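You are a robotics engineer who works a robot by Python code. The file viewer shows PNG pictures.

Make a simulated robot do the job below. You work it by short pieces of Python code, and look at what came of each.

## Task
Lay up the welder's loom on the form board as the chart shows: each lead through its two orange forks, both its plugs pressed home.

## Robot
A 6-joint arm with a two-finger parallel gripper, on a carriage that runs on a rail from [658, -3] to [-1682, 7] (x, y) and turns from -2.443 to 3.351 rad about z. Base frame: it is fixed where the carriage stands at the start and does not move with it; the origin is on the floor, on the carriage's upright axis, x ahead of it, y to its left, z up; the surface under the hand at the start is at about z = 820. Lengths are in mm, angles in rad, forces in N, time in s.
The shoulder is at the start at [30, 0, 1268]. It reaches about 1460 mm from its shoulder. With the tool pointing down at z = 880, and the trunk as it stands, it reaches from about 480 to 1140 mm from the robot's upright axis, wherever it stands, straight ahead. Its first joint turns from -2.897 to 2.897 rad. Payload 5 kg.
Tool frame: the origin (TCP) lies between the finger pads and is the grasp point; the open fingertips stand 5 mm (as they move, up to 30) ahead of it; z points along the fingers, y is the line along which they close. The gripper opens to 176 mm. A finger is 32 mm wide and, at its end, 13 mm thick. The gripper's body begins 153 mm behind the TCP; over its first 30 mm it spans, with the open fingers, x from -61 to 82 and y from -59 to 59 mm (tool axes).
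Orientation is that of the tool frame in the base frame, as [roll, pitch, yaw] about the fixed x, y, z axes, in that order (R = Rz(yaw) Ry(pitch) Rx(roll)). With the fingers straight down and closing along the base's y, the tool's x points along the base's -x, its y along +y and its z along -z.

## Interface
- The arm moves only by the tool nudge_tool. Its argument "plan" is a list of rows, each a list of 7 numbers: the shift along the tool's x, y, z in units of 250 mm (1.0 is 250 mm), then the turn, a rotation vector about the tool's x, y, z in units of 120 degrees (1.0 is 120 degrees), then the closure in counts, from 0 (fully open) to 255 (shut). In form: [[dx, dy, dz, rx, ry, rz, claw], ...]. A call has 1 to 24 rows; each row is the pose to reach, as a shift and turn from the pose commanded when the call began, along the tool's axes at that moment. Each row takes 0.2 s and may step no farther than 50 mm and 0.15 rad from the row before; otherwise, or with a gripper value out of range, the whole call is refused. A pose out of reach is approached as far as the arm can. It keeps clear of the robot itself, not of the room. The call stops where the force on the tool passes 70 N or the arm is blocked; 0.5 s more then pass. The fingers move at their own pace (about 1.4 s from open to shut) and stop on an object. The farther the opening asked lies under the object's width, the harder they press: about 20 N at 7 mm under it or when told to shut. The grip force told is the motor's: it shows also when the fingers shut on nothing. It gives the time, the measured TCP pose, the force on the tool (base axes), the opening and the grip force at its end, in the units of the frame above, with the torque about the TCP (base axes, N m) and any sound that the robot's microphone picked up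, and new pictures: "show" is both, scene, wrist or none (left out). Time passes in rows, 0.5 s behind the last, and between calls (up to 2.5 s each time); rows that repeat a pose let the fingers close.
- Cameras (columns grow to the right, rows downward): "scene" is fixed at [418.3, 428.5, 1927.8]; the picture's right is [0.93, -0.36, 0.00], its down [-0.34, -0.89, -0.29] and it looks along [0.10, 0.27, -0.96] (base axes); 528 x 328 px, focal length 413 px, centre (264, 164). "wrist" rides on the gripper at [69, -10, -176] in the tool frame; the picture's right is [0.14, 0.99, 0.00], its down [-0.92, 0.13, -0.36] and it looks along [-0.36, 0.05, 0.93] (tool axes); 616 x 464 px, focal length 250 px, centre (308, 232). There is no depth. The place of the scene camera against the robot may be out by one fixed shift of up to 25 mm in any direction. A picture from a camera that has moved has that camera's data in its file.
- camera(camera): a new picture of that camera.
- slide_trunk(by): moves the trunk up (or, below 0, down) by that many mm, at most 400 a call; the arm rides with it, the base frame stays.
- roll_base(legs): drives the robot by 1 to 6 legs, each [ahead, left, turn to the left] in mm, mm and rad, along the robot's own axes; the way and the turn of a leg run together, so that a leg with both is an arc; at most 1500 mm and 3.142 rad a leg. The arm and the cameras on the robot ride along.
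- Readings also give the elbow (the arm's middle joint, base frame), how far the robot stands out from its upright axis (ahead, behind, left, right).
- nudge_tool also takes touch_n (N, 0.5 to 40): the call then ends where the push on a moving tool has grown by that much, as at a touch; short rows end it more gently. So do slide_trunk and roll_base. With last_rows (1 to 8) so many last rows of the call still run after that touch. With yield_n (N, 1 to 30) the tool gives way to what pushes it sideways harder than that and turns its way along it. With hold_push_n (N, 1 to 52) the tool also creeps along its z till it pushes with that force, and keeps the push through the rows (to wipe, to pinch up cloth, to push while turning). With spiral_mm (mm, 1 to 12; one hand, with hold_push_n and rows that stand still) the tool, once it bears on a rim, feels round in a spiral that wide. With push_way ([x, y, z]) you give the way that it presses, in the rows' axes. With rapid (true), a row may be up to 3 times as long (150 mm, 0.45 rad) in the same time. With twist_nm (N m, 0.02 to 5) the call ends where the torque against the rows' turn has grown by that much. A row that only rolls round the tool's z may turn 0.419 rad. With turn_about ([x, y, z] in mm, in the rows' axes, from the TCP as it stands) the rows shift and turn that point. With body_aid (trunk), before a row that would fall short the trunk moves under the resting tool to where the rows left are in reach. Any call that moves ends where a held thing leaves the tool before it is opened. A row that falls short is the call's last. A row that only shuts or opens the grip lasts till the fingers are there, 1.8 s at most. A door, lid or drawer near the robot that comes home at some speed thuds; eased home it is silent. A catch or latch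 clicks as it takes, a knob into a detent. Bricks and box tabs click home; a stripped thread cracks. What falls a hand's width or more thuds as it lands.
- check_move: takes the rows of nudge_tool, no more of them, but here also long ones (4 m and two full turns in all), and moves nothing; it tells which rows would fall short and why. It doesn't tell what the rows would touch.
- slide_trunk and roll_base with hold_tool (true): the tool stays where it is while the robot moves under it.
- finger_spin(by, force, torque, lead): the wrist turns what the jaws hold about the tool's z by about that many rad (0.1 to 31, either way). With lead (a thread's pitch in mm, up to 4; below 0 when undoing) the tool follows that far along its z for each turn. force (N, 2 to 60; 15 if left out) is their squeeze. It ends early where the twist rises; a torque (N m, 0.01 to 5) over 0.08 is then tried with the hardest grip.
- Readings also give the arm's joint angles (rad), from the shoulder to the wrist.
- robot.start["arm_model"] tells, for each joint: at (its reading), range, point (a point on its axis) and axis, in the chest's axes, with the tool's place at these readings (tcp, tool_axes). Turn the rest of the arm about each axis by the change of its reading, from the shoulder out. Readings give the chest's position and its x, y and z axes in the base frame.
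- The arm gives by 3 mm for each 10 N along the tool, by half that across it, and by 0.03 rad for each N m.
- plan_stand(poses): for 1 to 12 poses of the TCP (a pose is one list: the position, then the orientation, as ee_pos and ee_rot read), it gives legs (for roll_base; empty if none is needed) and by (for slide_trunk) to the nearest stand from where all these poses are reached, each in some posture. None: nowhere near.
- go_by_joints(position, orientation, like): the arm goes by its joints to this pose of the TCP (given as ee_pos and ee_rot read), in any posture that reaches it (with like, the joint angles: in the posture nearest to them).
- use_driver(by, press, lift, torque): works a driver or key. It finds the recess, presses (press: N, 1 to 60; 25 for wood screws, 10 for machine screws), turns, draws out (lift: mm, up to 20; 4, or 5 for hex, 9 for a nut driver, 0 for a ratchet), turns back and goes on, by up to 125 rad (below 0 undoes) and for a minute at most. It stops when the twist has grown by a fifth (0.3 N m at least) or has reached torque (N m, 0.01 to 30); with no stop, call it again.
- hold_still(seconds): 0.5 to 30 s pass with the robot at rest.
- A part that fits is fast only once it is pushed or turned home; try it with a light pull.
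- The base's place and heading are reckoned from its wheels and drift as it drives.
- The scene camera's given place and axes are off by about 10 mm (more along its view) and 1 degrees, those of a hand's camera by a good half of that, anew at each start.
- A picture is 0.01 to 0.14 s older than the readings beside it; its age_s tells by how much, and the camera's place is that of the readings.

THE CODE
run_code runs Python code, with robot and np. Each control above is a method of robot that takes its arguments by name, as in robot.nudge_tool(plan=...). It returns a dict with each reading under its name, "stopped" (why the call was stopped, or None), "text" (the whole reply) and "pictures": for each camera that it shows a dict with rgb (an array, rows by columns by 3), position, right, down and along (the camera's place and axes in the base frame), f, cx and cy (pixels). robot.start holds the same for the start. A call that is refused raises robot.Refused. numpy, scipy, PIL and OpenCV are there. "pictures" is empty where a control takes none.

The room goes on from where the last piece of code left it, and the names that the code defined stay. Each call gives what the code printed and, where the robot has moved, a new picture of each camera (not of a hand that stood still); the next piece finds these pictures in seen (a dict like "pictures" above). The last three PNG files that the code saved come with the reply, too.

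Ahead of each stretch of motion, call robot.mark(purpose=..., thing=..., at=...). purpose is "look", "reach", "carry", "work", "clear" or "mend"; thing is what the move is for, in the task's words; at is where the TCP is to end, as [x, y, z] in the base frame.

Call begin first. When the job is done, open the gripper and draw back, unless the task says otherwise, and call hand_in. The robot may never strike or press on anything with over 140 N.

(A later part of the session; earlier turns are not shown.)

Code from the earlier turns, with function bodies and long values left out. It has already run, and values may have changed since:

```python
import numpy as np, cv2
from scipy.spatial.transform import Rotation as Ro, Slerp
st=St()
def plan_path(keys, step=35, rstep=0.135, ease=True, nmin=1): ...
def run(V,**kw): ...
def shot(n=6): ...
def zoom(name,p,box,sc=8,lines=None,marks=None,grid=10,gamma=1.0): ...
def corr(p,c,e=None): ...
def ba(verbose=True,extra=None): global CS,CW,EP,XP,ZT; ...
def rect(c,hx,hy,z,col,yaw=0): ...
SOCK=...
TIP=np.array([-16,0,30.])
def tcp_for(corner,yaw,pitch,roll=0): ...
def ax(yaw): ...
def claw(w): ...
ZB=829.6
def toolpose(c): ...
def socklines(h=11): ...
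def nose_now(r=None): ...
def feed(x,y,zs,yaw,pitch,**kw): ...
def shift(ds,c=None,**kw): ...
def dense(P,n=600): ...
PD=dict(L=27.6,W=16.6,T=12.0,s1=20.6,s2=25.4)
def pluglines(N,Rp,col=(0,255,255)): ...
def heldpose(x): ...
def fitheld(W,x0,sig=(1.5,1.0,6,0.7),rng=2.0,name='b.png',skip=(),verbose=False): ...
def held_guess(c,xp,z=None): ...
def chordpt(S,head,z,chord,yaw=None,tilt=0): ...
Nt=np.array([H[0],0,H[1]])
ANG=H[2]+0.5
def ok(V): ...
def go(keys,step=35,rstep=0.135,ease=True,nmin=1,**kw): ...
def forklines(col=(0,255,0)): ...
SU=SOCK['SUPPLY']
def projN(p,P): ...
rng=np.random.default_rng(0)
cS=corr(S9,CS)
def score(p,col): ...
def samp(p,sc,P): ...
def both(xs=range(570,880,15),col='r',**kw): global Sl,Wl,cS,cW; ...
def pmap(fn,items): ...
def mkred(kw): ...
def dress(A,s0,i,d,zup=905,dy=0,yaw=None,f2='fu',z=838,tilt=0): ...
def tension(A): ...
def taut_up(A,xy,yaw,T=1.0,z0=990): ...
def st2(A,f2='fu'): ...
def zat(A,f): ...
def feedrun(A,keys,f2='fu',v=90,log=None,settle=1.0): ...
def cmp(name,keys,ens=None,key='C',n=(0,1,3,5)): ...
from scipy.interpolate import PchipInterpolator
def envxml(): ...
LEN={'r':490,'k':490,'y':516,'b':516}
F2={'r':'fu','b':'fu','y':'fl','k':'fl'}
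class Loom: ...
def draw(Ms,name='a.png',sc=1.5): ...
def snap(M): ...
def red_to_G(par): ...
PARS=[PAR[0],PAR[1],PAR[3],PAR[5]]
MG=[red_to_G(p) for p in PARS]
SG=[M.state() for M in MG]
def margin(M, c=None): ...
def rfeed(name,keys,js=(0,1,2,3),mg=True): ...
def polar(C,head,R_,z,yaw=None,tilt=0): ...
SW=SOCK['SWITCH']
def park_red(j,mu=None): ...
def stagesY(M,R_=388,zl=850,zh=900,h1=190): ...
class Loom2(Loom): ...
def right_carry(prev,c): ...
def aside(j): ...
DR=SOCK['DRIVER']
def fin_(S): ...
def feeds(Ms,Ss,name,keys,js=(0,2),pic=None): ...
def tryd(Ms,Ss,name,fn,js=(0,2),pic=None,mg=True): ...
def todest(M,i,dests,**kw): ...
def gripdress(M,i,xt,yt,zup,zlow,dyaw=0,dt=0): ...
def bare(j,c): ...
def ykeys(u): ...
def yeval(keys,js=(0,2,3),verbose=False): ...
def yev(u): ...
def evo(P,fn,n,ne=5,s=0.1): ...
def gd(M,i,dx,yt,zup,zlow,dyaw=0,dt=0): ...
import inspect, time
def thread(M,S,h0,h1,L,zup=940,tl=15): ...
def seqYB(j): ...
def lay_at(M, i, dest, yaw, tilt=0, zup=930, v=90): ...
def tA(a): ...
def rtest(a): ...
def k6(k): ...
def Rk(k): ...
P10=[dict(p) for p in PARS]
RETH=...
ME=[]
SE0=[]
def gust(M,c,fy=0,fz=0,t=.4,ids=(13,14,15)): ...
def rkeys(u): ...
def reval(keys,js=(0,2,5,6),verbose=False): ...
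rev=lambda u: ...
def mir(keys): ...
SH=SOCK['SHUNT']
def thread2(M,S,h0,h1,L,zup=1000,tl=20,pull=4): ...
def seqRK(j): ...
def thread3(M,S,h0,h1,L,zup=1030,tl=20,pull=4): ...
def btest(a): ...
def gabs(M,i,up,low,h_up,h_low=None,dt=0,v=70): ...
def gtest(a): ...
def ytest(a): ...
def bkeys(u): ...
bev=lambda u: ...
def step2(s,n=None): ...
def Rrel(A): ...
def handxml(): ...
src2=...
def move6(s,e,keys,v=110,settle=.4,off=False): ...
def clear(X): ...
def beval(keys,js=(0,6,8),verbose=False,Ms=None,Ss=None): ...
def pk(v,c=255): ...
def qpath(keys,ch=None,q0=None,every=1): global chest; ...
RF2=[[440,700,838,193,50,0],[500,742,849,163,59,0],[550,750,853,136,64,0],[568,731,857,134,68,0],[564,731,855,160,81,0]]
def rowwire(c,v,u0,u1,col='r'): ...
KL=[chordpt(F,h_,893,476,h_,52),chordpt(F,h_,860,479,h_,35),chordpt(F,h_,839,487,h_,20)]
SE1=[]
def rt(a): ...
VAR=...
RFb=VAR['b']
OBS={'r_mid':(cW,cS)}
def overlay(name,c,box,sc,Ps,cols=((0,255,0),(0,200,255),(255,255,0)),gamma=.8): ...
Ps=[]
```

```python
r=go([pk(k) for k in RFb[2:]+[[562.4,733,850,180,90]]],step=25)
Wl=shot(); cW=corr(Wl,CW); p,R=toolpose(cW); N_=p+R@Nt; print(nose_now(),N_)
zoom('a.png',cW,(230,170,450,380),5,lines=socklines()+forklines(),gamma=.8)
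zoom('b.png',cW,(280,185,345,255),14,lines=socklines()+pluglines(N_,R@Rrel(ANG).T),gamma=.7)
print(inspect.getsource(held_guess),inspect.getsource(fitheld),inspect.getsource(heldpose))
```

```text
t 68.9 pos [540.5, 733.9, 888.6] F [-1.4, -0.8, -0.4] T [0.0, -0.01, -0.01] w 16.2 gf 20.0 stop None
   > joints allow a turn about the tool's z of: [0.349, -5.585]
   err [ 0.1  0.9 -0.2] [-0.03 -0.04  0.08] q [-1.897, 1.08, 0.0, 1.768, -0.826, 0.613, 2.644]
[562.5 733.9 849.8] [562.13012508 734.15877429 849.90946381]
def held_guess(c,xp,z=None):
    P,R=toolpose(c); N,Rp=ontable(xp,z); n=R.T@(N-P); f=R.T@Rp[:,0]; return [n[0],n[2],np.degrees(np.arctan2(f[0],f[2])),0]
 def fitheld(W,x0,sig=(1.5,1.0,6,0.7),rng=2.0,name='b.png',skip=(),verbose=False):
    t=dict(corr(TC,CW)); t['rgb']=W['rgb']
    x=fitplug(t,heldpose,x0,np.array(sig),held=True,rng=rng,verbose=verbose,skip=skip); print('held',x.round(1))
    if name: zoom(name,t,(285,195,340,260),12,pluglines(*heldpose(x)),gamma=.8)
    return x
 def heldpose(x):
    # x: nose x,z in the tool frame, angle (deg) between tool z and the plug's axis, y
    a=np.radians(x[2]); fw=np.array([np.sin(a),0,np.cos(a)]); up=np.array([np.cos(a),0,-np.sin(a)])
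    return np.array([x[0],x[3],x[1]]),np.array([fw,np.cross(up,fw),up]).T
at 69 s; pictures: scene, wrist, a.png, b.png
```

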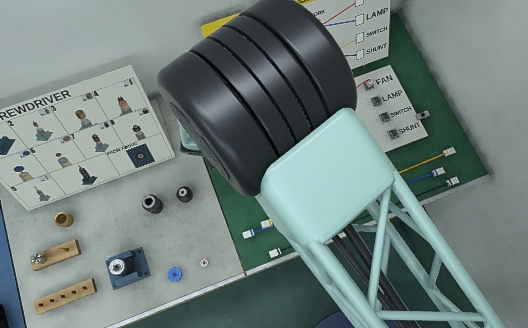

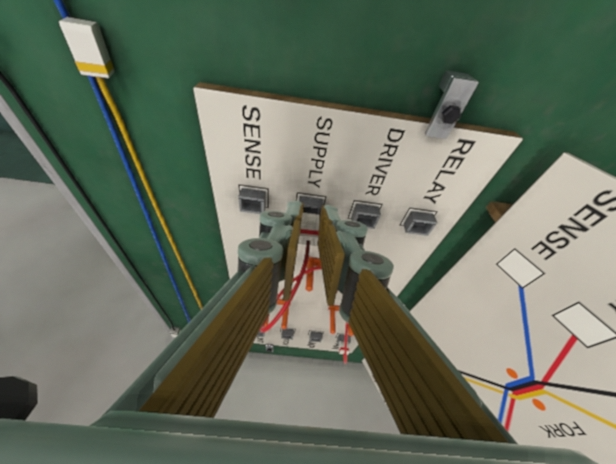

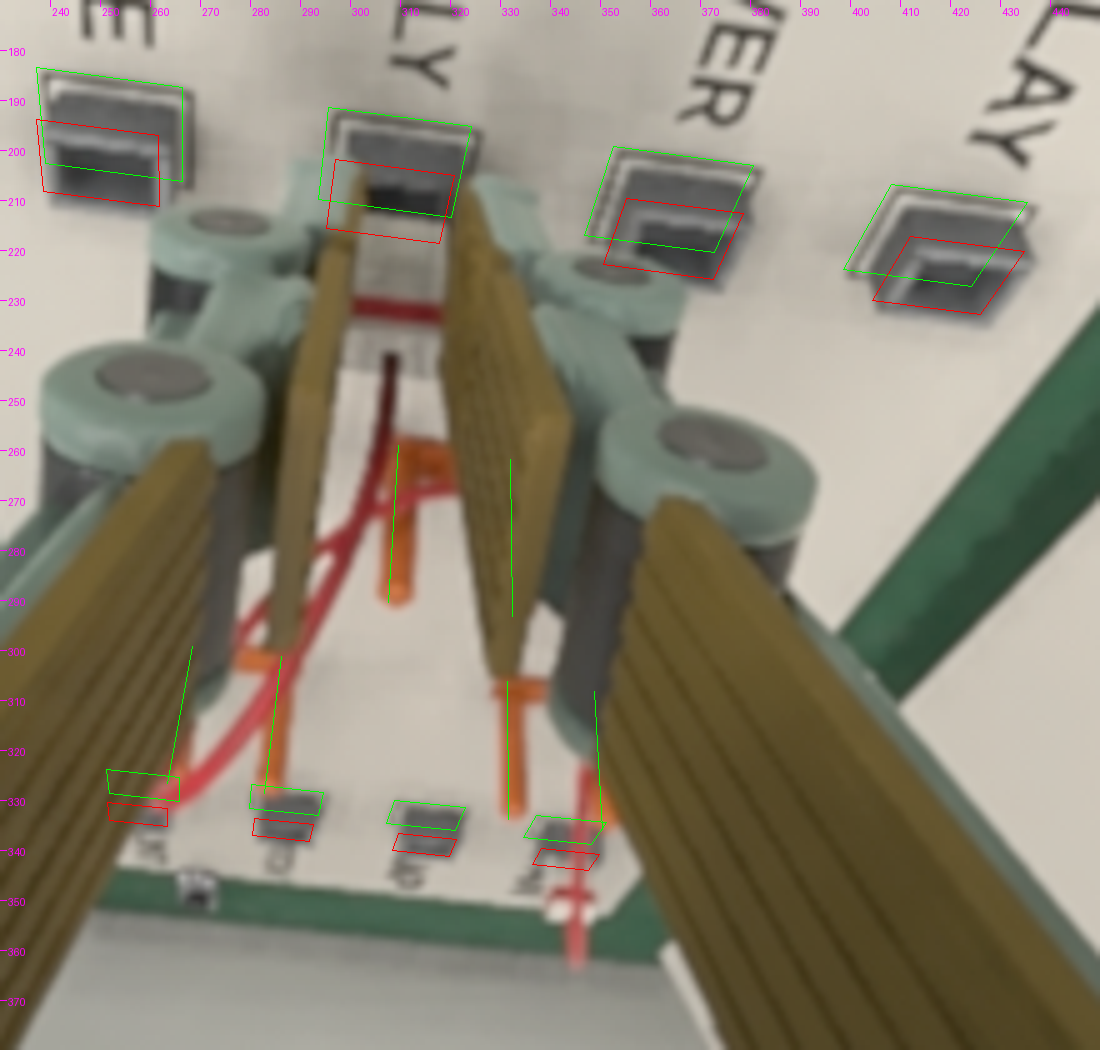

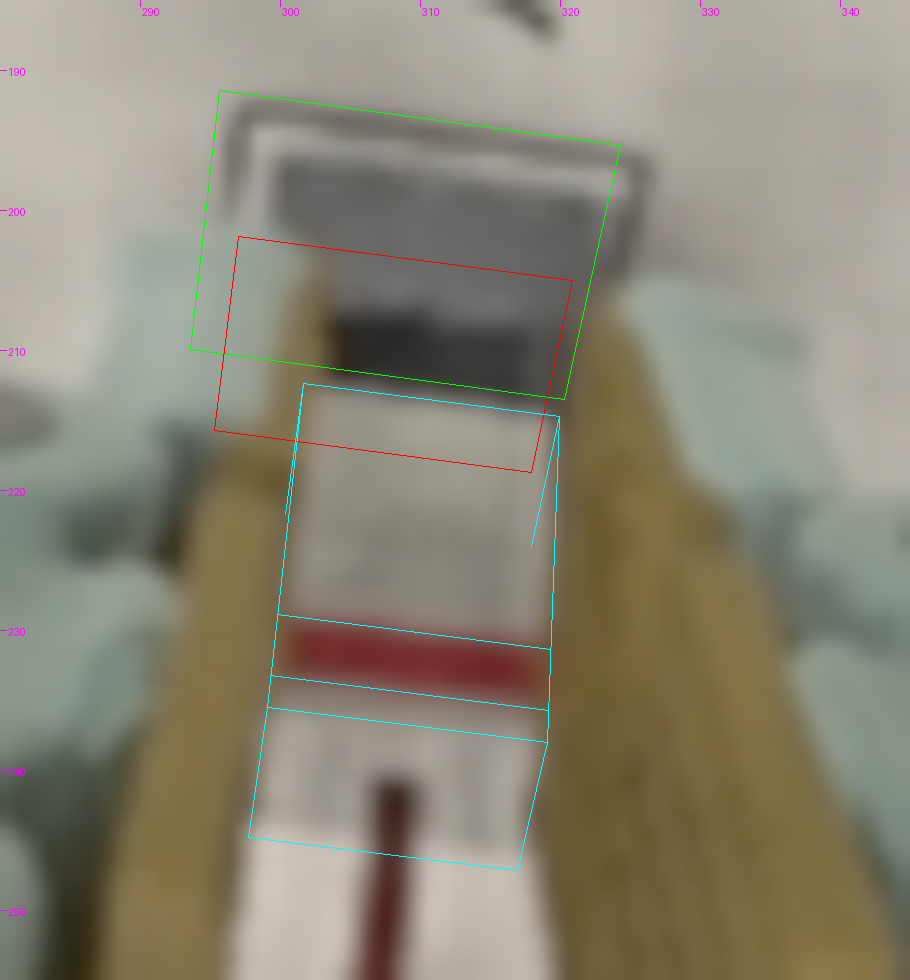

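```python
from scipy.optimize import minimize
def sockfit(c,names,side,fix=None):
    # offset (dx,dy) of the printed outlines from my map; side=-1: camera on the -x side
    g=c['rgb'].astype(float).mean(2); rid=cv2.GaussianBlur(g,(0,0),.6)-cv2.GaussianBlur(g,(0,0),2.0)
    def pts(v):
        a,b=v[2:4] if fix is None else fix; P=[]
        for n in names:
            x,y=np.array(SOCK[n])+v[:2]
            P+=[[x+side*a,y+t*b,ZB] for t in np.linspace(-.8,.8,12)]+[[x+side*t*a,y+e*b,ZB] for t in np.linspace(.2,.85,6) for e in(-1,1)]
        return np.array(P)
    f=lambda v:samp(c,rid,pts(v)).mean()
    G=[(f(np.array([dx,dy,11.2,13.])),dx,dy) for dx in np.arange(-3,3.1,.5) for dy in np.arange(-3,3.6,.5)]; _,dx,dy=min(G)
    o=minimize(f,[dx,dy,11.2,13.],method='Nelder-Mead',options=dict(xatol=.02,initial_simplex=np.array([dx,dy,11.2,13.])+np.r_[np.zeros((1,4)),np.eye(4)*.4])); return o.x.round(2),round(o.fun,1)
LS=['SENSE','SUPPLY','DRIVER','RELAY']
print(sockfit(cW,LS,-1,fix=(11.2,13.)),sockfit(cW,LS,-1),[sockfit(cW,[n],-1,fix=(11.2,13.)) for n in LS])
H2=fitheld(Wl,[-2.4,44.5,26.4,0],name=None)
L=[]
for n in LS: L+=rect(np.array(SOCK[n])+[.8,1.8],11.2,13,ZB,(0,255,0))+rect(np.array(SOCK[n])+[.8,1.8],8.8,11,ZB+11,(255,0,0))
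zoom('a.png',cW,(340,190,445,245),12,lines=L,gamma=.8)
```

```text
(array([ 0.4 ,  1.4 , 11.14, 13.38]), np.float64(-13.1)) (array([-2.24,  1.68,  8.52, 13.68]), np.float64(-15.6)) [(array([ 0.39,  1.41, 10.79, 13.59]), np.float64(-14.8)), (array([ 0.45,  1.44, 11.32, 13.2 ]), np.float64(-12.3)), (array([ 0.38,  1.27, 11.05, 13.35]), np.float64(-13.3)), (array([ 0.46,  1.29, 11.41, 12.9 ]), np.float64(-12.4))]
held [-2.8 47.  26.9  0. ]
at 69 s; pictures: a.png
```

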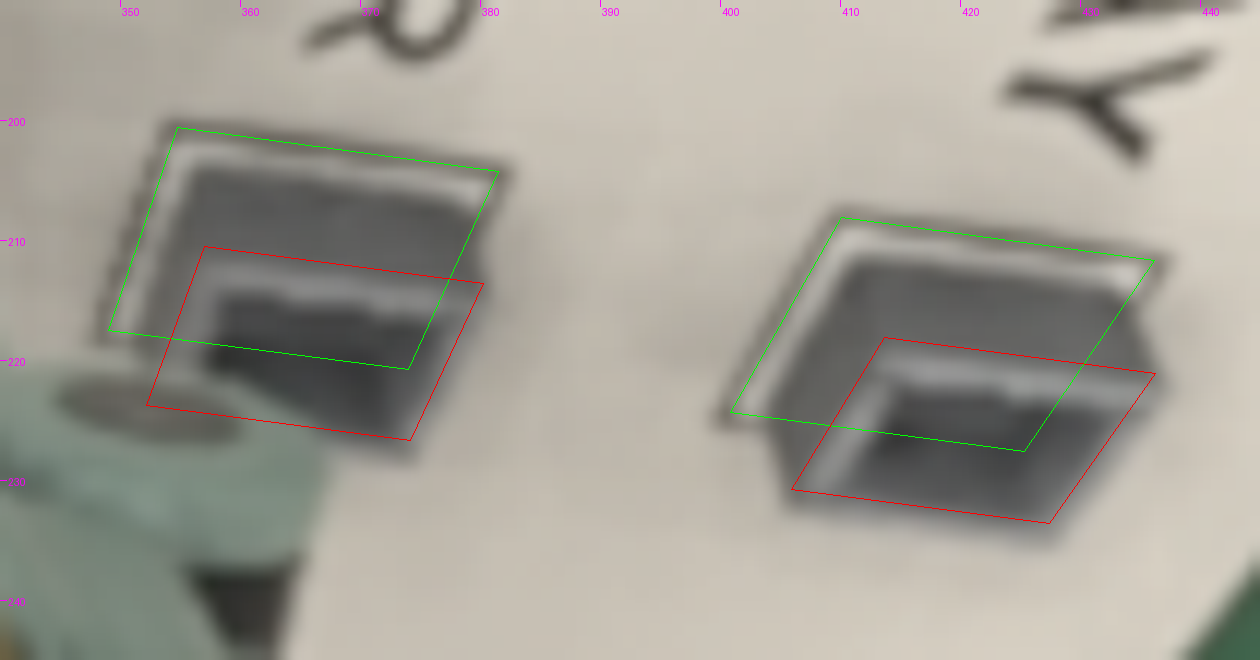

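```python
robot.mark(purpose='work',thing='red lead, press its left plug home in SUPPLY',at=pk([*SU,831,180,90])[0].round().tolist())
xs_,ys_=562.4,732.3
r=feed(xs_,ys_,[846,842,839,837],180,-ANG,touch_n=7)
if nose_now()[2]<839.5:
    r=feed(xs_,ys_,[834,831,828,826,824],180,-ANG,touch_n=22)
```

```text
t 70.4 pos [540.6, 732.6, 878.3] F [-0.4, 0.6, -1.2] T [0.03, 0.05, 0.01] w 16.2 gf 19.9 stop stopped in row 4: the force on the tool changed by as much as was asked; the commanded pose now lies on the row's line, as far along as the tool got
   > joints allow a turn about the tool's z of: [0.349, -5.585]
   > stopped in row 4: the force on the tool changed by as much as was asked; the commanded pose now lies on the row's line, as far along as the tool got
   err [0. 0. 0.] [0. 0. 0.] q [-1.897, 1.094, 0.0, 1.763, -0.836, 0.606, 2.658]
   nose [562.5 732.7 839.5]
at 70 s; pictures: scene, wrist
```

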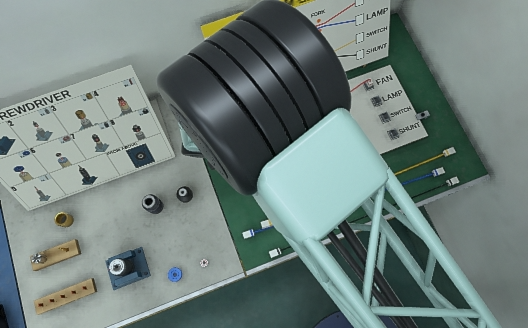

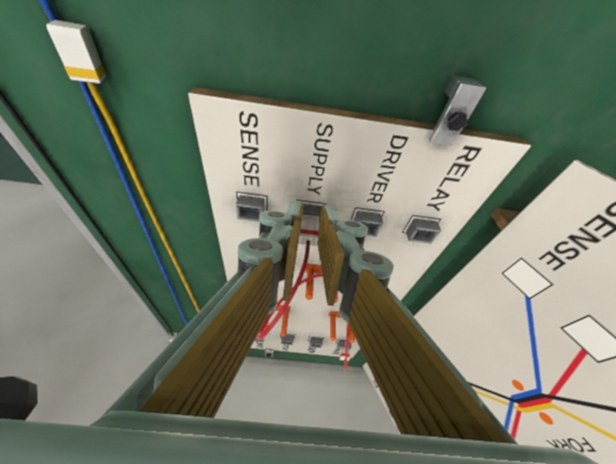

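```python
Wl=shot(); cW=corr(Wl,CW); p,R=toolpose(cW); N_=p+R@Nt; print(N_,sockfit(cW,LS,-1,fix=(11.7,13.6)))
zoom('a.png',cW,(285,190,340,255),14,gamma=.7)
zoom('b.png',cW,(285,190,340,255),14,lines=pluglines(N_,R@Rrel(ANG).T),gamma=.7)
```

```text
[562.31427775 733.66146316 839.20578897] (array([ 0.82,  1.45, 11.22, 13.44]), np.float64(-13.4))
at 70 s; pictures: a.png, b.png
```

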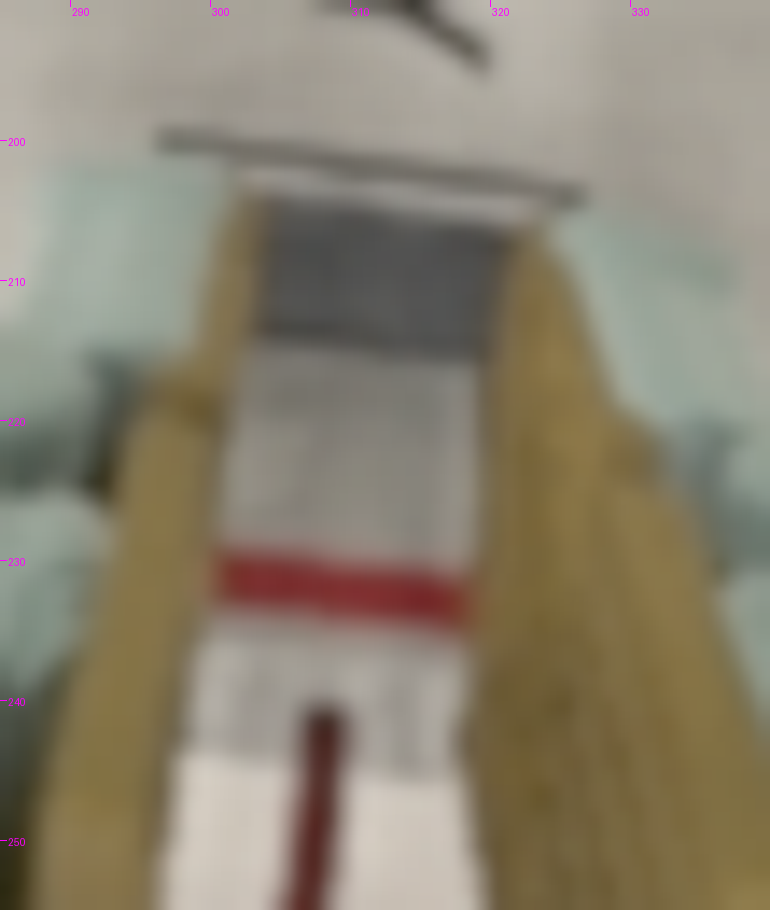

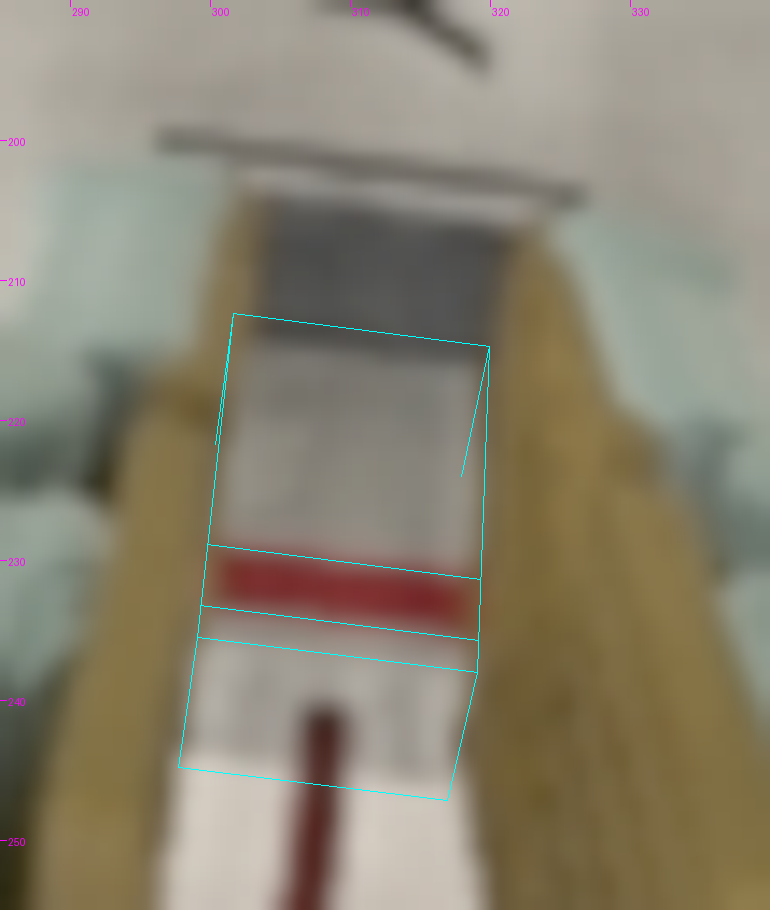

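```python
r=feed(562.4,732.5,[836,833,830,828,826,824],180,-ANG,touch_n=22)
```

```text
t 72.2 pos [539.6, 734.0, 873.2] F [0.9, -0.7, 4.1] T [0.08, -0.16, 0.04] w 16.2 gf 20.0 stop stopped in row 6: the force on the tool changed by as much as was asked; the commanded pose now lies on the row's line, as far along as the tool got
   > joints allow a turn about the tool's z of: [0.349, -5.585]
   > heard: snap
   > stopped in row 6: the force on the tool changed by as much as was asked; the commanded pose now lies on the row's line, as far along as the tool got
   err [0. 0. 0.] [0. 0. 0.] q [-1.901, 1.103, 0.0, 1.758, -0.845, 0.611, 2.67]
   nose [561.8 734.2 834.6]
at 72 s; pictures: scene, wrist
```

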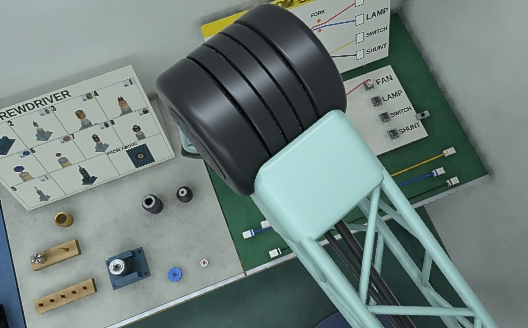

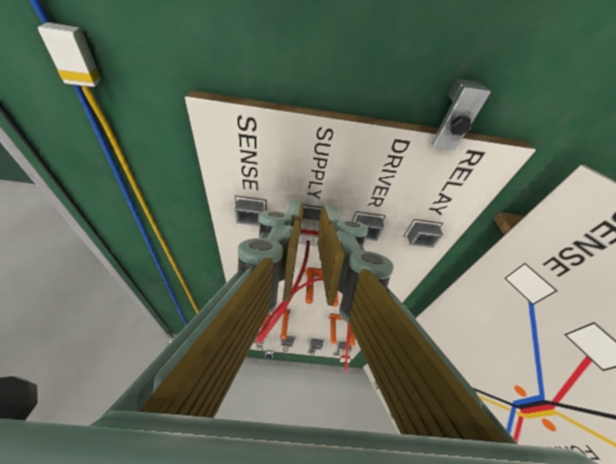

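```python
Wl=shot(); cW=corr(Wl,CW); zoom('a.png',cW,(285,190,340,255),12,gamma=.7)
r=shift([[0,0,1.5],[0,0,3],[0,0,3]])
Wl=shot(); cW=corr(Wl,CW); zoom('b.png',cW,(285,190,340,255),12,gamma=.7)
```

```text
t 72.9 pos [539.8, 734.1, 873.5] F [2.5, 0.5, -5.4] T [0.22, -0.01, 0.06] w 16.2 gf 19.2 stop None
   > joints allow a turn about the tool's z of: [0.349, -5.585]
   err [ 0.2  0.1 -2.7] [-0.1   0.34 -0.23] q [-1.899, 1.101, 0.0, 1.758, -0.838, 0.606, 2.663]
   nose [561.8 734.1 834.7]
at 73 s; pictures: scene, wrist, a.png, b.png
```

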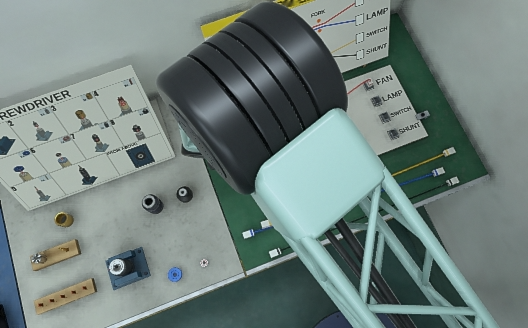

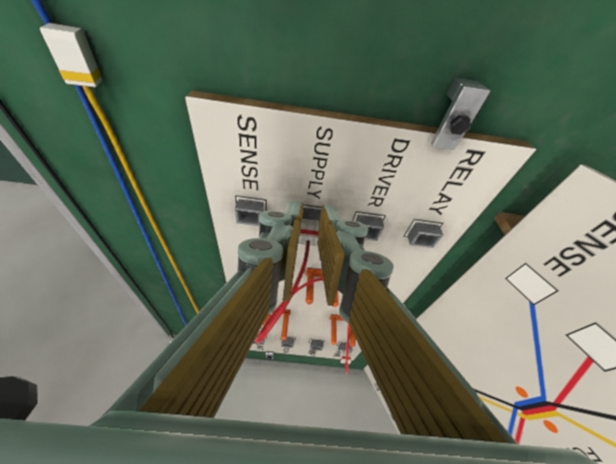

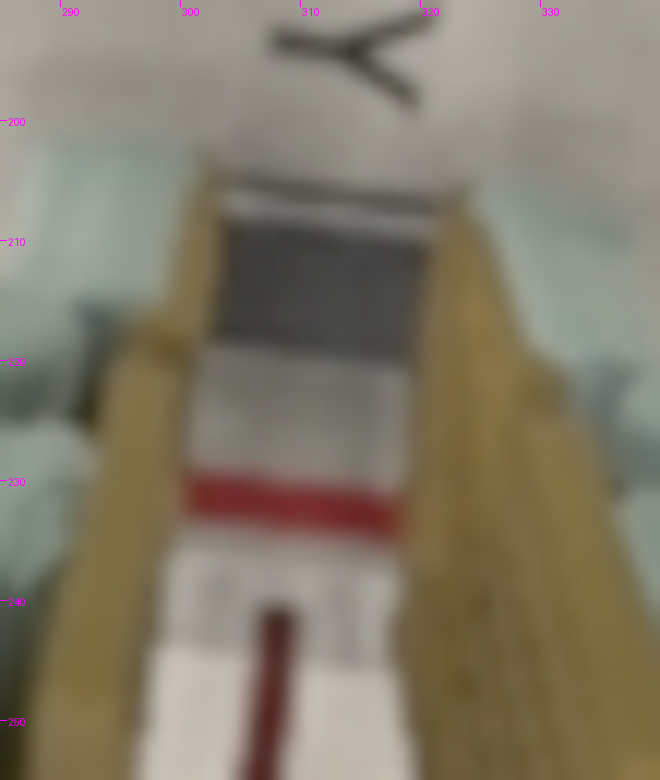

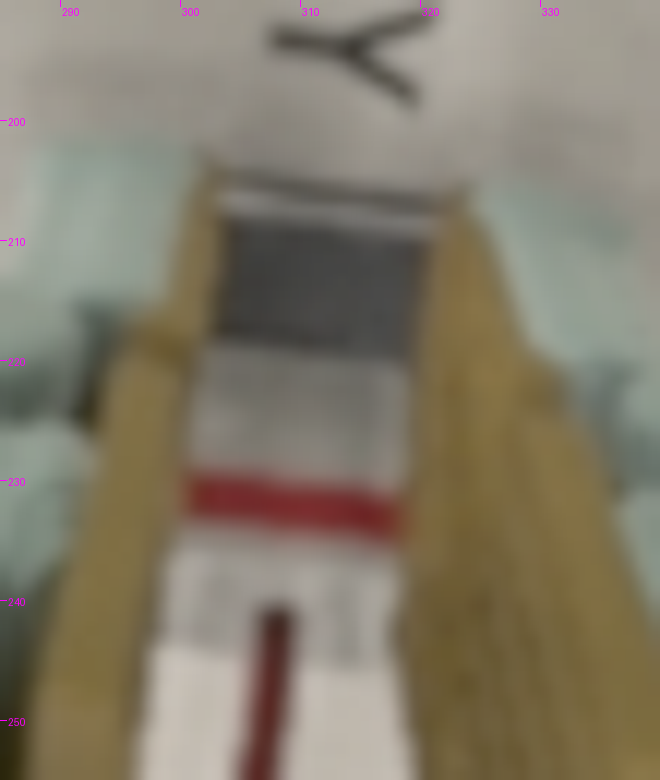

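```python
print(PD,TIP)
def grasp(N,yaw,pitch,back,zc=820.6): return tcp_for(np.r_[np.array(N[:2])-back*ax(yaw)[:2],zc],yaw,pitch)
G=grasp([987.6,496.7],359,70,17.5); print(G)
p0=st.p-[0,0,2.7]; zt=st.R[:,2]
KEYS=[(p0-35*zt,180,-ANG,claw(27)),(p0-75*zt+[0,0,10],186,-22,claw(27)),([560,660,1010],235,5,claw(27)),([760,560,1000],310,40,claw(27)),(G+[-25,0,75],357,64,claw(27)),(G+[-8,0,38],359,70,claw(27))]
qpath(KEYS+[(G,359,70,claw(27))],every=2); print(ok(plan_path(KEYS+[(G,359,70,claw(27))],45)))
```

```text
{'L': 28.1, 'W': 16.6, 'T': 12.0, 's1': 20.6, 's2': 25.6} [-16.   0.  30.]
(p, posefn, x0, sig, held=False, D=None, iters=4, rng=1.6, skip=(), verbose=True)
[947.38766914 497.40190885 845.89568623]
[[ 531.    734.    891.    180.    -27.     -0.     -1.91    1.08    1.76   -0.81    0.63    2.64    0.  ]
 [ 506.    734.    952.    186.    -22.      0.     -1.91    0.97    1.82   -0.74    0.56    2.47    0.  ]
 [ 513.    721.    981.    199.    -14.      0.     -1.85    0.88    1.93   -0.68    0.39    2.14    0.  ]
 [ 528.    698.    998.    213.     -7.      0.     -1.78    0.83    2.01   -0.38    0.28    1.57    0.  ]
 [ 547.    674.   1008.    226.      1.      0.     -1.7     0.8     2.03    0.02    0.31    0.86    0.  ]
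 [ 568.    653.   1010.    240.      7.      0.     -1.64    0.81    2.01    0.17    0.44    0.43    0.  ]
 [ 596.    634.   1009.    254.     14.      0.     -1.6     0.84    1.96    0.13    0.58    0.19    0.  ]
 [ 632.    616.   1008.    268.     20.      0.     -1.58    0.87    1.91    0.02    0.72    0.02    0.  ]
 [ 672.    598.   1006.    281.     27.      0.     -1.57    0.9     1.88   -0.13    0.83   -0.1     0.  ]
 [ 715.    579.   1004.    295.     33.      0.     -1.58    0.93    1.88   -0.31    0.89   -0.19    0.  ]
 [ 757.    561.   1000.    309.     40.      0.     -1.59    0.95    1.91   -0.52    0.92   -0.21    0.  ]
 [ 800.    542.    992.    323.     46.      0.     -1.62    0.98    2.     -0.78    0.91   -0.16    0.  ]
 [ 844.    521.    975.    337.     51.      0.     -1.63    1.03    2.12   -1.13    0.89    0.      0.  ]
 [ 892.    503.    947.    351.     58.      0.     -1.62    1.13    2.23   -1.52    0.98    0.26    0.  ]
 [ 935.    497.    896.    359.     69.      0.     -1.6     1.33    2.2    -1.68    1.22    0.41    0.  ]
 [ 947.    497.    846.    359.     70.      0.     -1.58    1.42    2.13   -1.7     1.25    0.43    0.  ]]
True
at 73 s; pictures: scene, wrist
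```

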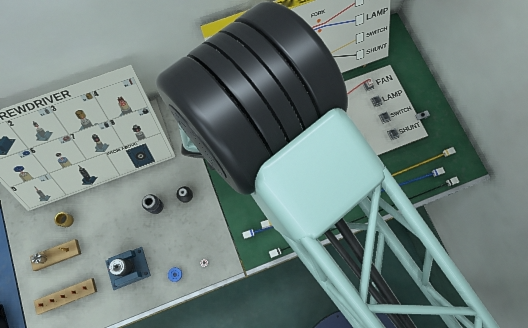

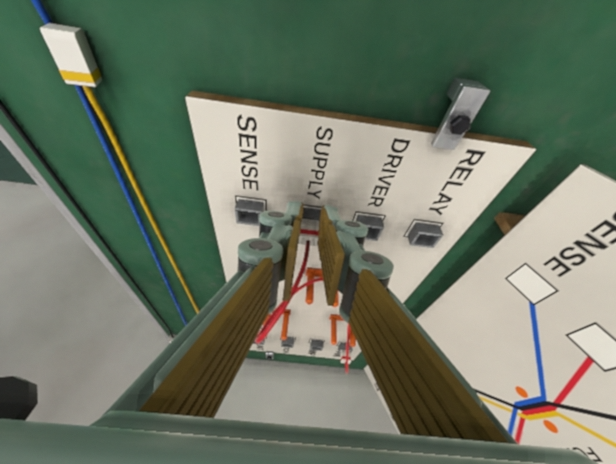

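```python
robot.mark(purpose='clear',thing='red lead, left plug',at=(p0-80*zt+[0,0,10]).round().tolist())
V=np.array([np.r_[p0,st.yaw,st.pitch,claw(27),st.roll]]*2)
r=run(V)
r=go([(p0-35*zt,180,-ANG,claw(27)),(p0-80*zt+[0,0,10],184,-23,claw(27))],step=30)
Wl=shot(); cW=corr(Wl,CW); OBS['r_done']=(cW,None)
Ps=[]
for j in (0,6,8):
    M=ME[j]; M.restore(SE1[j]); M.move(1,RFb+fin_(SU),v=100,settle=.6); Ps.append(M.pts().copy()+[0.8,1.5,0])
zoom('a.png',cW,(230,180,400,370),6,gamma=.8); overlay('b.png',cW,(230,180,400,370),6,Ps)
```

```text
t 73.8 pos [539.5, 733.4, 873.3] F [0.6, 0.2, -1.0] T [-0.01, -0.01, -0.02] w 27.6 gf 0.0 stop None
   > joints allow a turn about the tool's z of: [0.349, -5.585]
   err [-0.1 -0.6 -0.2] [-0.    0.17 -0.06] q [-1.901, 1.103, 0.0, 1.756, -0.838, 0.607, 2.663]
t 75.5 pos [504.8, 732.6, 952.6] F [-0.7, -0.2, -0.5] T [-0.07, -0.09, 0.01] w 27.6 gf 0.1 stop None
   > joints allow a turn about the tool's z of: [0.524, -5.411]
   err [ 1.2 -1.1 -2.3] [ 0.01  0.31 -0.17] q [-1.922, 0.976, 0.0, 1.806, -0.721, 0.597, 2.496]
at 75 s; pictures: scene, wrist, a.png, b.png
```

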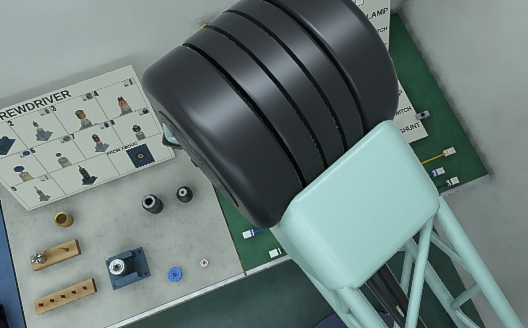

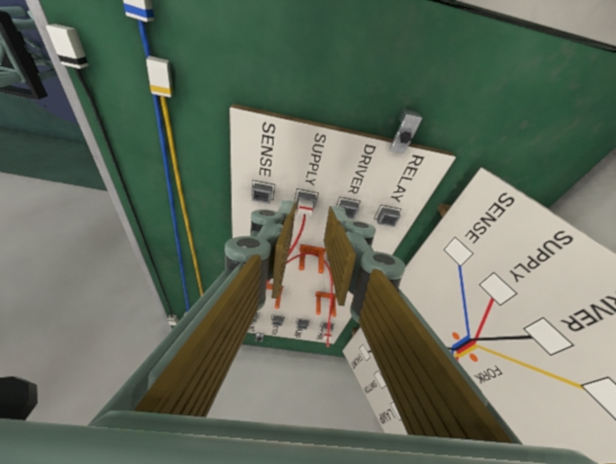

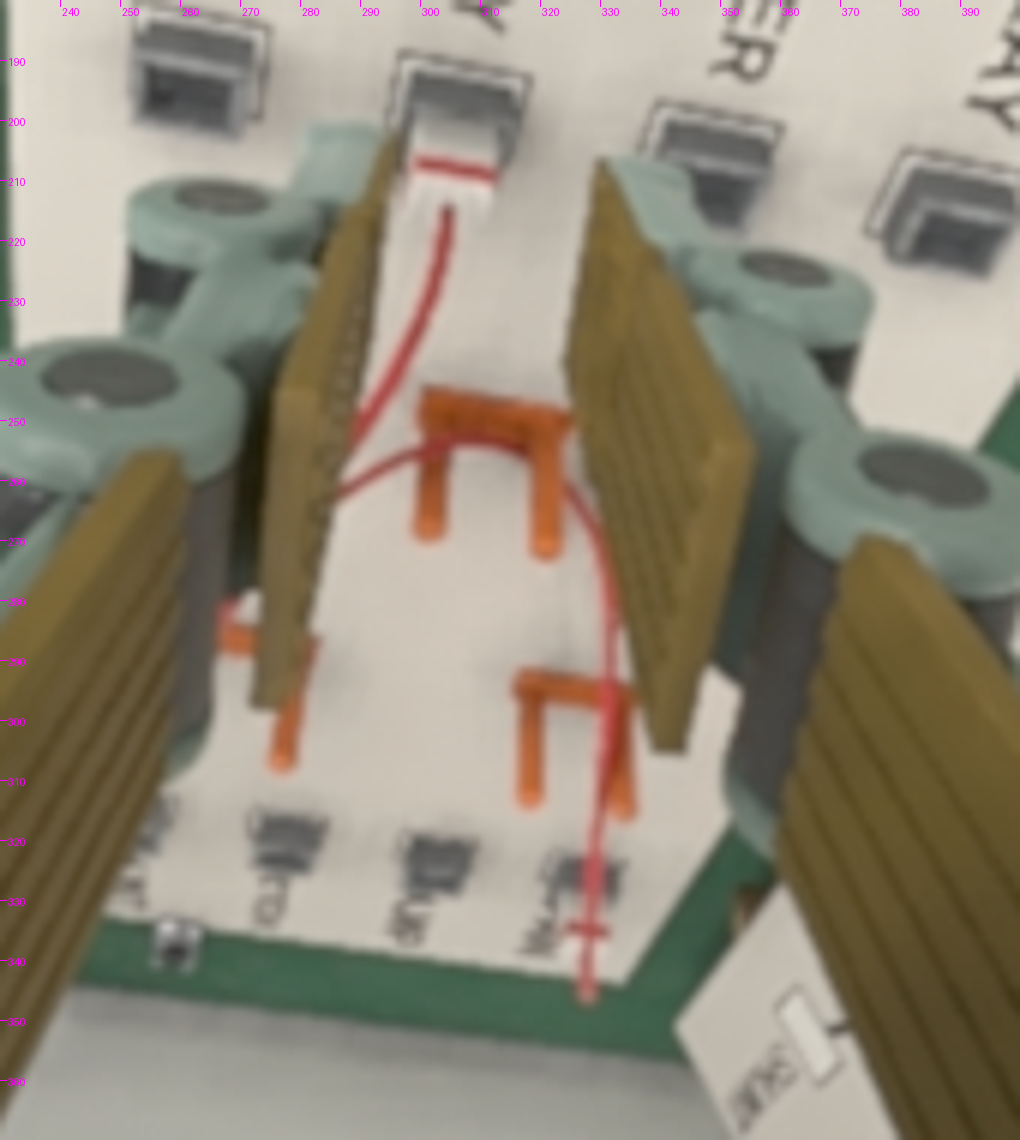

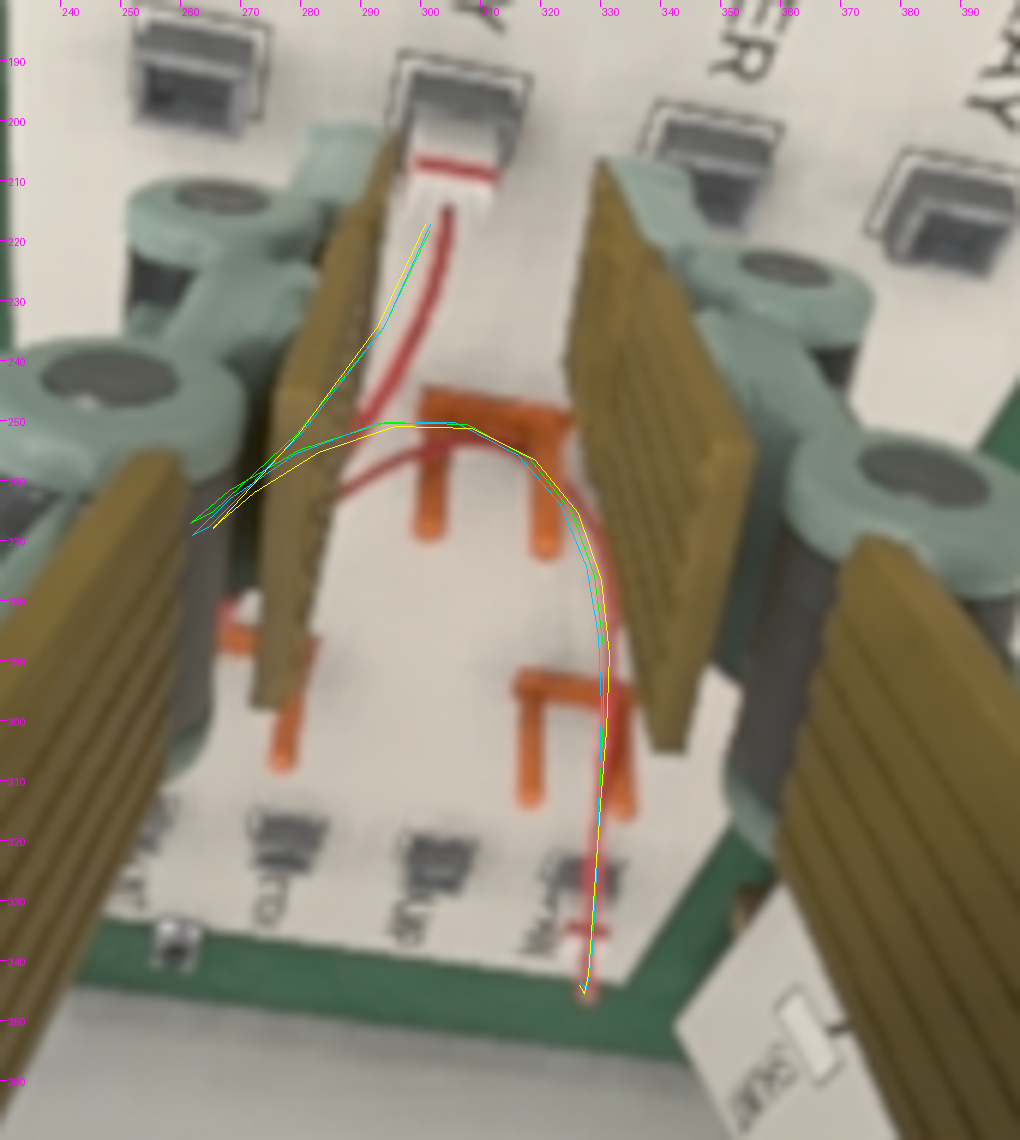

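```python
def handxml2(): return '<body name="hand2" mocap="true" pos="0 0 4"><geom name="h2" type="box" pos="0 0 0.03" size="0.016 0.0155 0.038" contype="0" conaffinity="240"/></body>'
src3=src2.replace('{handxml()}','{handxml2()}{handxml()}')
ns={}; exec(src3,globals(),ns); Loom2.__init__=ns['__init__']
exec(inspect.getsource(move6).replace('2*len(s.cols)+2','2*len(s.cols)+3')); Loom.move=move6
def gabs(s,i,ways,v=80,hold=.2,c=None):
    # grip segment i from above; ways: x,y,z,heading; the fingers push other leads
    S=s.d.site(f'{s.c}g{i}'); p0=S.xpos*1e3; R0=Ro.from_matrix(S.xmat.reshape(3,3)); t=-R0.as_matrix()[:,0]; y0=np.degrees(np.arctan2(t[1],t[0]))%360
    s.m.geom('h2').conaffinity[:]=240^(16<<s.cols.index(s.c)); q=lambda y:np.array([np.cos(np.radians(y)/2),0,0,np.sin(np.radians(y)/2)])
    for z in np.linspace(50,0,50): s.d.mocap_pos[-3]=(p0+[0,0,z])/1e3; s.d.mocap_quat[-3]=q(y0); s.step()
    p0=S.xpos*1e3; R0=Ro.from_matrix(S.xmat.reshape(3,3)); K=np.array([np.r_[p0,y0]]+[list(w) for w in ways],float); s.d.eq_active[s.gi[s.c,i]]=1
    T=np.r_[0,np.cumsum([max(np.linalg.norm((b-a)[:3])/v,abs((b-a)[3])/50,.05) for a,b in zip(K[:-1],K[1:])])]
    X=PchipInterpolator(T,K)(np.linspace(0,T[-1],int(T[-1]*200))); Q=(Ro.from_euler('Z',X[:,3:4]-y0,degrees=True)*R0).as_quat()[:,[3,0,1,2]]; Z=[]
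    for j,(x,qq) in enumerate(zip(X,Q)):
        s.d.mocap_pos[-1]=s.d.mocap_pos[-3]=x[:3]/1e3; s.d.mocap_quat[-1]=qq; s.d.mocap_quat[-3]=q(x[3]); s.step()
        if j%20==0: Z.append((s.z(F2[s.c]),s.z('f1'),s.T()))
    s.wait(hold); h=s.z(F2[s.c]); s.d.eq_active[s.gi[s.c,i]]=0
    for z in np.linspace(0,80,100): s.d.mocap_pos[-3]=(x[:3]+[0,0,z])/1e3; s.step()
    s.d.mocap_pos[-3]=[0,0,4]; s.wait(.2); s.Z=np.array(Z); return h
def tkeys(S,h0,h1,L,zup,tl=20,pull=3):
    return [chordpt(S,h0,925,L-32,h0,tl),chordpt(S,h0-8,zup-15,L-16,h0-8,tl+15),chordpt(S,(h0+h1)/2-4,zup,L-13,(h0+h1)/2-4,tl+20),chordpt(S,h1,zup-25,L-12,h1,tl+25)],[chordpt(S,h1,905,L-11,h1,tl+25),chordpt(S,h1,862,L-10,h1,tl+12),chordpt(S,h1,840,L-pull,h1,tl)]
def thread4(M,S,h0,h1,L,zup,**kw):
    M.grabB(); b=M.plugB(); A,B=tkeys(S,h0,h1,L,zup,**kw)
    M.move(1,[[b[0],b[1],860,b[3],8]]+A,v=140); a=M.line(); M.move(1,B); return a+' > '+M.line()
KF=mir(RFb); t0=time.time(); MYl={};SYl={};MK={};SK={}
for j in (0,2,6,7,8):
    M=ME[j]; M.restore(SE1[j]); M.move(1,RFb+fin_(SU),v=100,settle=.4); M.d.mocap_pos[-2]=[0,0,3]
    M=right_carry(M,'k'); a=thread4(M,SH,202,161.8,490,1020); M.move(1,KF+fin_(DR),v=100); print(j,a,M.all()); MK[j]=M; SK[j]=M.state()
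    M=right_carry(M,'y'); print('   ',thread4(M,SW,199,173.4,516,1035),M.all()); MYl[j]=M; SYl[j]=M.state()
print(time.time()-t0)
```

```text
0 [[715.0, 918.0]][[754.0, 944.0]] T0.2 > [[712.0, 866.0]][[751.0, 852.0]] T3.4 r:864/837[597, 701, 918] k:864/842[592, 811, 923]
    [[744.0, 918.0]][[758.0, 941.0]] T0.2 > [[743.0, 867.0]][[757.0, 853.0]] T3.1 r:864/838[597, 701, 918] k:864/842[592, 808, 925] y:920/853[605, 763, 849]
2 [[713.0, 914.0]][[751.0, 940.0]] T0.2 > [[712.0, 865.0]][[751.0, 851.0]] T1.7 r:859/838[591, 698, 925] k:861/843[583, 812, 928]
    [[745.0, 917.0]][[759.0, 939.0]] T0.2 > [[743.0, 866.0]][[757.0, 851.0]] T1.6 r:858/838[591, 699, 925] k:861/843[582, 811, 929] y:920/851[605, 762, 847]
6 [[709.0, 913.0]][[749.0, 939.0]] T0.2 > [[710.0, 864.0]][[751.0, 850.0]] T1.8 r:860/838[594, 701, 924] k:862/843[586, 807, 930]
    [[744.0, 917.0]][[758.0, 939.0]] T0.2 > [[742.0, 865.0]][[756.0, 851.0]] T1.5 r:860/838[593, 702, 925] k:861/844[585, 806, 931] y:920/851[604, 762, 847]
7 [[714.0, 914.0]][[752.0, 937.0]] T0.2 > [[712.0, 868.0]][[751.0, 853.0]] T2.2 r:869/837[595, 704, 917] k:920/842[594, 814, 917]
    [[744.0, 913.0]][[757.0, 933.0]] T0.2 > [[743.0, 870.0]][[756.0, 854.0]] T2.0 r:869/837[595, 704, 918] k:920/843[595, 809, 920] y:920/854[604, 762, 850]
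8 [[712.0, 925.0]][[752.0, 954.0]] T0.2 > [[711.0, 868.0]][[751.0, 854.0]] T3.3 r:867/838[593, 704, 925] k:920/886[601, 783, 924]
    [[745.0, 927.0]][[759.0, 952.0]] T0.2 > [[735.0, 873.0]][[739.0, 872.0]] T11.5 r:867/839[593, 704, 925] k:920/920[549, 766, 881] y:920/920[598, 742, 871]
66.34475755691528
at 75 s; pictures: none, as the robot has not moved
```

```python
def redpix(c,box,th=45):
    u0,v0,u1,v1=box; s_=score(c,'r')[v0:v1,u0:u1]; im=c['rgb'][v0:v1,u0:u1].astype(float); m=(s_>th)&(im[...,1]-im[...,2]<8); v,u=np.nonzero(m); return np.c_[u+u0+.5,v+v0+.5]
O1=redpix(OBS['r_mid'][0],(270,252,354,356),40); O2=redpix(OBS['r_mid'][1],(273,144,308,160),30); O3=redpix(OBS['r_done'][0],(262,218,336,348),40); O3=np.r_[O3,np.repeat(O3[O3[:,0]<273],3,0)]
print(len(O1),len(O2),len(O3))
def pd(O,c,P):
    Q=projN(c,dense(P)); return np.sqrt((np.linalg.norm(O[:,None]-Q[None],axis=2).min(1)**2).mean())
pn=['Lg','ky','eta','mu','GJ','ey','endk','stub','L']; plo=np.array([80,15,0,.6,-3.5,.5,.8,5,486]); phi=np.array([125,50,.2,1.3,0,1.3,3,16,498])
def upar(u):
    v=plo+np.clip(u,0,1)*(phi-plo); P=dict(PARS[0]); P.update({k:float(x) for k,x in zip(pn,v)}); P['GJ']=float(np.exp(P['GJ'])); return P
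MG0=MG[0]; MG0.restore(SG[0])
def redrun(P):
    LEN['r']=P['L']; M=Loom2(['r'],P,MG0); LEN['r']=490; M.wait(.3); M.move(1,RETH[:3],v=130,settle=.2); M.move(1,KL,v=100,settle=.3); T=M.Z[-1,2]
    M.move(1,RFb[:2],v=80,settle=.4); P1=M.pts().copy(); M.move(1,RFb[2:]+fin_(SU),v=80,settle=.4); return M,P1,M.pts().copy(),T
def fcost(u,verbose=False):
    M,P1,P2,T=redrun(upar(u)); o=np.array([.8,1.5,0]); e=[pd(O1,OBS['r_mid'][0],P1+o),pd(O2,OBS['r_mid'][1],P1),pd(O3,OBS['r_done'][0],P2+o)]
    if verbose: print(np.round(e,2),round(T,1),M.all(),{k:round(upar(u)[k],2) for k in pn})
    return e[0]+e[1]*1.5+e[2]*1.5+0.3*abs(np.log(T/1.7))
def paru(P): v=np.array([P[k] for k in pn],float); v[4]=np.log(v[4]); return (v-plo)/(phi-plo)
t0=time.time(); print(fcost(paru(PARS[0]),True),time.time()-t0)
U=[paru(P) for P in P10]+[rng.uniform(size=9) for i in range(50)]; FP=list(zip(U,pmap(fcost,U))); print([round(c,1) for u,c in FP[:10]])
for g in range(6): evo(FP,fcost,24,ne=8,s=.09)
for u,c in FP[:8]: fcost(u,True)
print(time.time()-t0)
```

```text
613 26 194
[3.65 1.54 4.47] 4.6 r:864/837[597, 700, 916] {'Lg': 99.14, 'ky': 30.31, 'eta': 0.07, 'mu': 1.12, 'GJ': 0.04, 'ey': 0.66, 'endk': 1.6, 'stub': 13.4, 'L': 489.14}
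12.966027377160735 1.3728277683258057
[np.float64(13.0), np.float64(11.0), np.float64(13.1), np.float64(23.6), np.float64(10.9), np.float64(15.1), np.float64(11.7), np.float64(21.6), np.float64(14.8), np.float64(12.8)]
[2.63 0.52 4.61] 1.6 r:861/837[597, 698, 915] {'Lg': 92.82, 'ky': 40.95, 'eta': 0.03, 'mu': 0.94, 'GJ': 0.2, 'ey': 0.57, 'endk': 1.53, 'stub': 13.28, 'L': 491.16}
[2.52 0.8  4.43] 1.7 r:860/837[597, 699, 917] {'Lg': 94.03, 'ky': 49.13, 'eta': 0.0, 'mu': 0.9, 'GJ': 0.43, 'ey': 0.5, 'endk': 1.47, 'stub': 13.82, 'L': 491.46}
[2.52 0.53 4.54] 0.7 r:860/837[596, 698, 916] {'Lg': 89.88, 'ky': 41.04, 'eta': 0.04, 'mu': 0.82, 'GJ': 0.15, 'ey': 0.78, 'endk': 1.73, 'stub': 12.6, 'L': 492.32}
[2.27 0.66 4.69] 1.1 r:862/837[597, 698, 916] {'Lg': 97.23, 'ky': 45.82, 'eta': 0.0, 'mu': 1.07, 'GJ': 0.17, 'ey': 0.6, 'endk': 1.44, 'stub': 13.5, 'L': 491.83}
[2.67 0.89 4.26] 1.9 r:860/837[597, 699, 917] {'Lg': 91.64, 'ky': 40.76, 'eta': 0.0, 'mu': 1.01, 'GJ': 0.15, 'ey': 0.59, 'endk': 1.77, 'stub': 13.35, 'L': 490.91}
[3.08 0.48 4.4 ] 2.1 r:858/837[598, 698, 915] {'Lg': 86.88, 'ky': 50.0, 'eta': 0.0, 'mu': 0.89, 'GJ': 0.46, 'ey': 0.5, 'endk': 1.56, 'stub': 14.49, 'L': 491.57}
[2.63 0.81 4.43] 1.9 r:861/837[597, 699, 916] {'Lg': 92.49, 'ky': 44.72, 'eta': 0.04, 'mu': 1.02, 'GJ': 0.2, 'ey': 0.53, 'endk': 1.6, 'stub': 13.49, 'L': 491.07}
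[2.72 0.77 4.36] 2.7 r:859/837[598, 699, 916] {'Lg': 91.87, 'ky': 50.0, 'eta': 0.0, 'mu': 1.04, 'GJ': 0.23, 'ey': 0.5, 'endk': 1.51, 'stub': 14.8, 'L': 491.36}
165.43551588058472
at 75 s; pictures: none, as the robot has not moved
```

```python
PE=[upar(FP[0][0]),upar(FP[3][0]),dict(PARS[0]),dict(P10[6]),dict(P10[7]),dict(P10[5])]
MRd=[];SRd=[];MKt=[];SKt=[]
for P in PE:
    M=redrun(P)[0]; MRd.append(M); SRd.append(M.state()); LEN['r']=P['L']; LEN['k']=P['L']; M=right_carry(M,'k'); a=thread4(M,SH,202,161.8,490,1020); print(a,M.all()); MKt.append(M); SKt.append(M.state())
def kt(a):
    keys,j=a; M=MKt[j]; M.restore(SKt[j]); Z=M.move(1,keys+fin_(DR),v=90,settle=.5); a_=f'{M.z("fl"):.0f}/{M.z("f1"):.0f}({Z[:,1].max():.0f})y{M.peak()[1]}'; gust(M,'k',fy=.008,fz=.015,t=.3); return a_+('' if M.z('f1')<850 else '!')
VK={'b':mir(RFb),'d':mir(VAR['d']),
 'e':mir([[440,705,838,190,58,0],[500,755,849,160,70,0],[552,752,853,142,76,0],[561,734,854,160,84,0]]),
 'f':mir([[440,705,838,190,55,0],[495,760,849,150,66,0],[548,758,853,125,74,0],[561,735,854,140,82,0]]),
 'g':mir([[440,710,838,185,60,0],[500,765,849,150,72,0],[555,760,853,125,78,0],[561,735,854,150,85,0]])}
for n,k in VK.items(): print(n,*pmap(kt,[(k,j) for j in range(6)]))
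```

```text
[[714.0, 914.0]][[753.0, 938.0]] T0.2 > [[711.0, 866.0]][[751.0, 851.0]] T2.0 r:861/837[597, 698, 916] k:866/851[618, 762, 848]
[[715.0, 918.0]][[753.0, 941.0]] T0.2 > [[711.0, 869.0]][[751.0, 853.0]] T2.4 r:861/838[596, 699, 917] k:869/853[618, 762, 850]
[[715.0, 917.0]][[755.0, 944.0]] T0.2 > [[712.0, 866.0]][[751.0, 853.0]] T4.6 r:864/838[597, 701, 917] k:866/853[617, 762, 850]
[[710.0, 912.0]][[750.0, 939.0]] T0.2 > [[710.0, 864.0]][[751.0, 851.0]] T2.6 r:863/838[593, 704, 924] k:864/851[617, 762, 848]
[[715.0, 914.0]][[753.0, 937.0]] T0.2 > [[712.0, 867.0]][[751.0, 852.0]] T2.6 r:859/920[602, 693, 911] k:867/852[616, 763, 849]
[[715.0, 925.0]][[754.0, 952.0]] T0.4 > [[712.0, 868.0]][[751.0, 854.0]] T5.0 r:868/838[597, 705, 919] k:868/854[617, 762, 851]
b 863/842(851)y813 873/843(853)y809 863/842(853)y811 860/843(851)y807 920/837(852)y816 920/854(861)y797!
d 863/842(851)y814 870/843(853)y812 863/842(853)y812 860/843(851)y808 920/836(852)y817 920/920(920)y839!
e 862/842(851)y812 869/843(853)y811 862/842(853)y811 859/843(851)y807 876/836(853)y817 920/920(920)y839!
f 863/842(851)y813 870/843(853)y811 863/842(853)y811 860/843(851)y808 920/836(852)y818 920/920(920)y838!
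g 862/842(851)y813 871/842(853)y817 864/842(853)y816 858/843(851)y808 875/838(853)y817 920/920(920)y838!
at 75 s; pictures: none, as the robot has not moved
```

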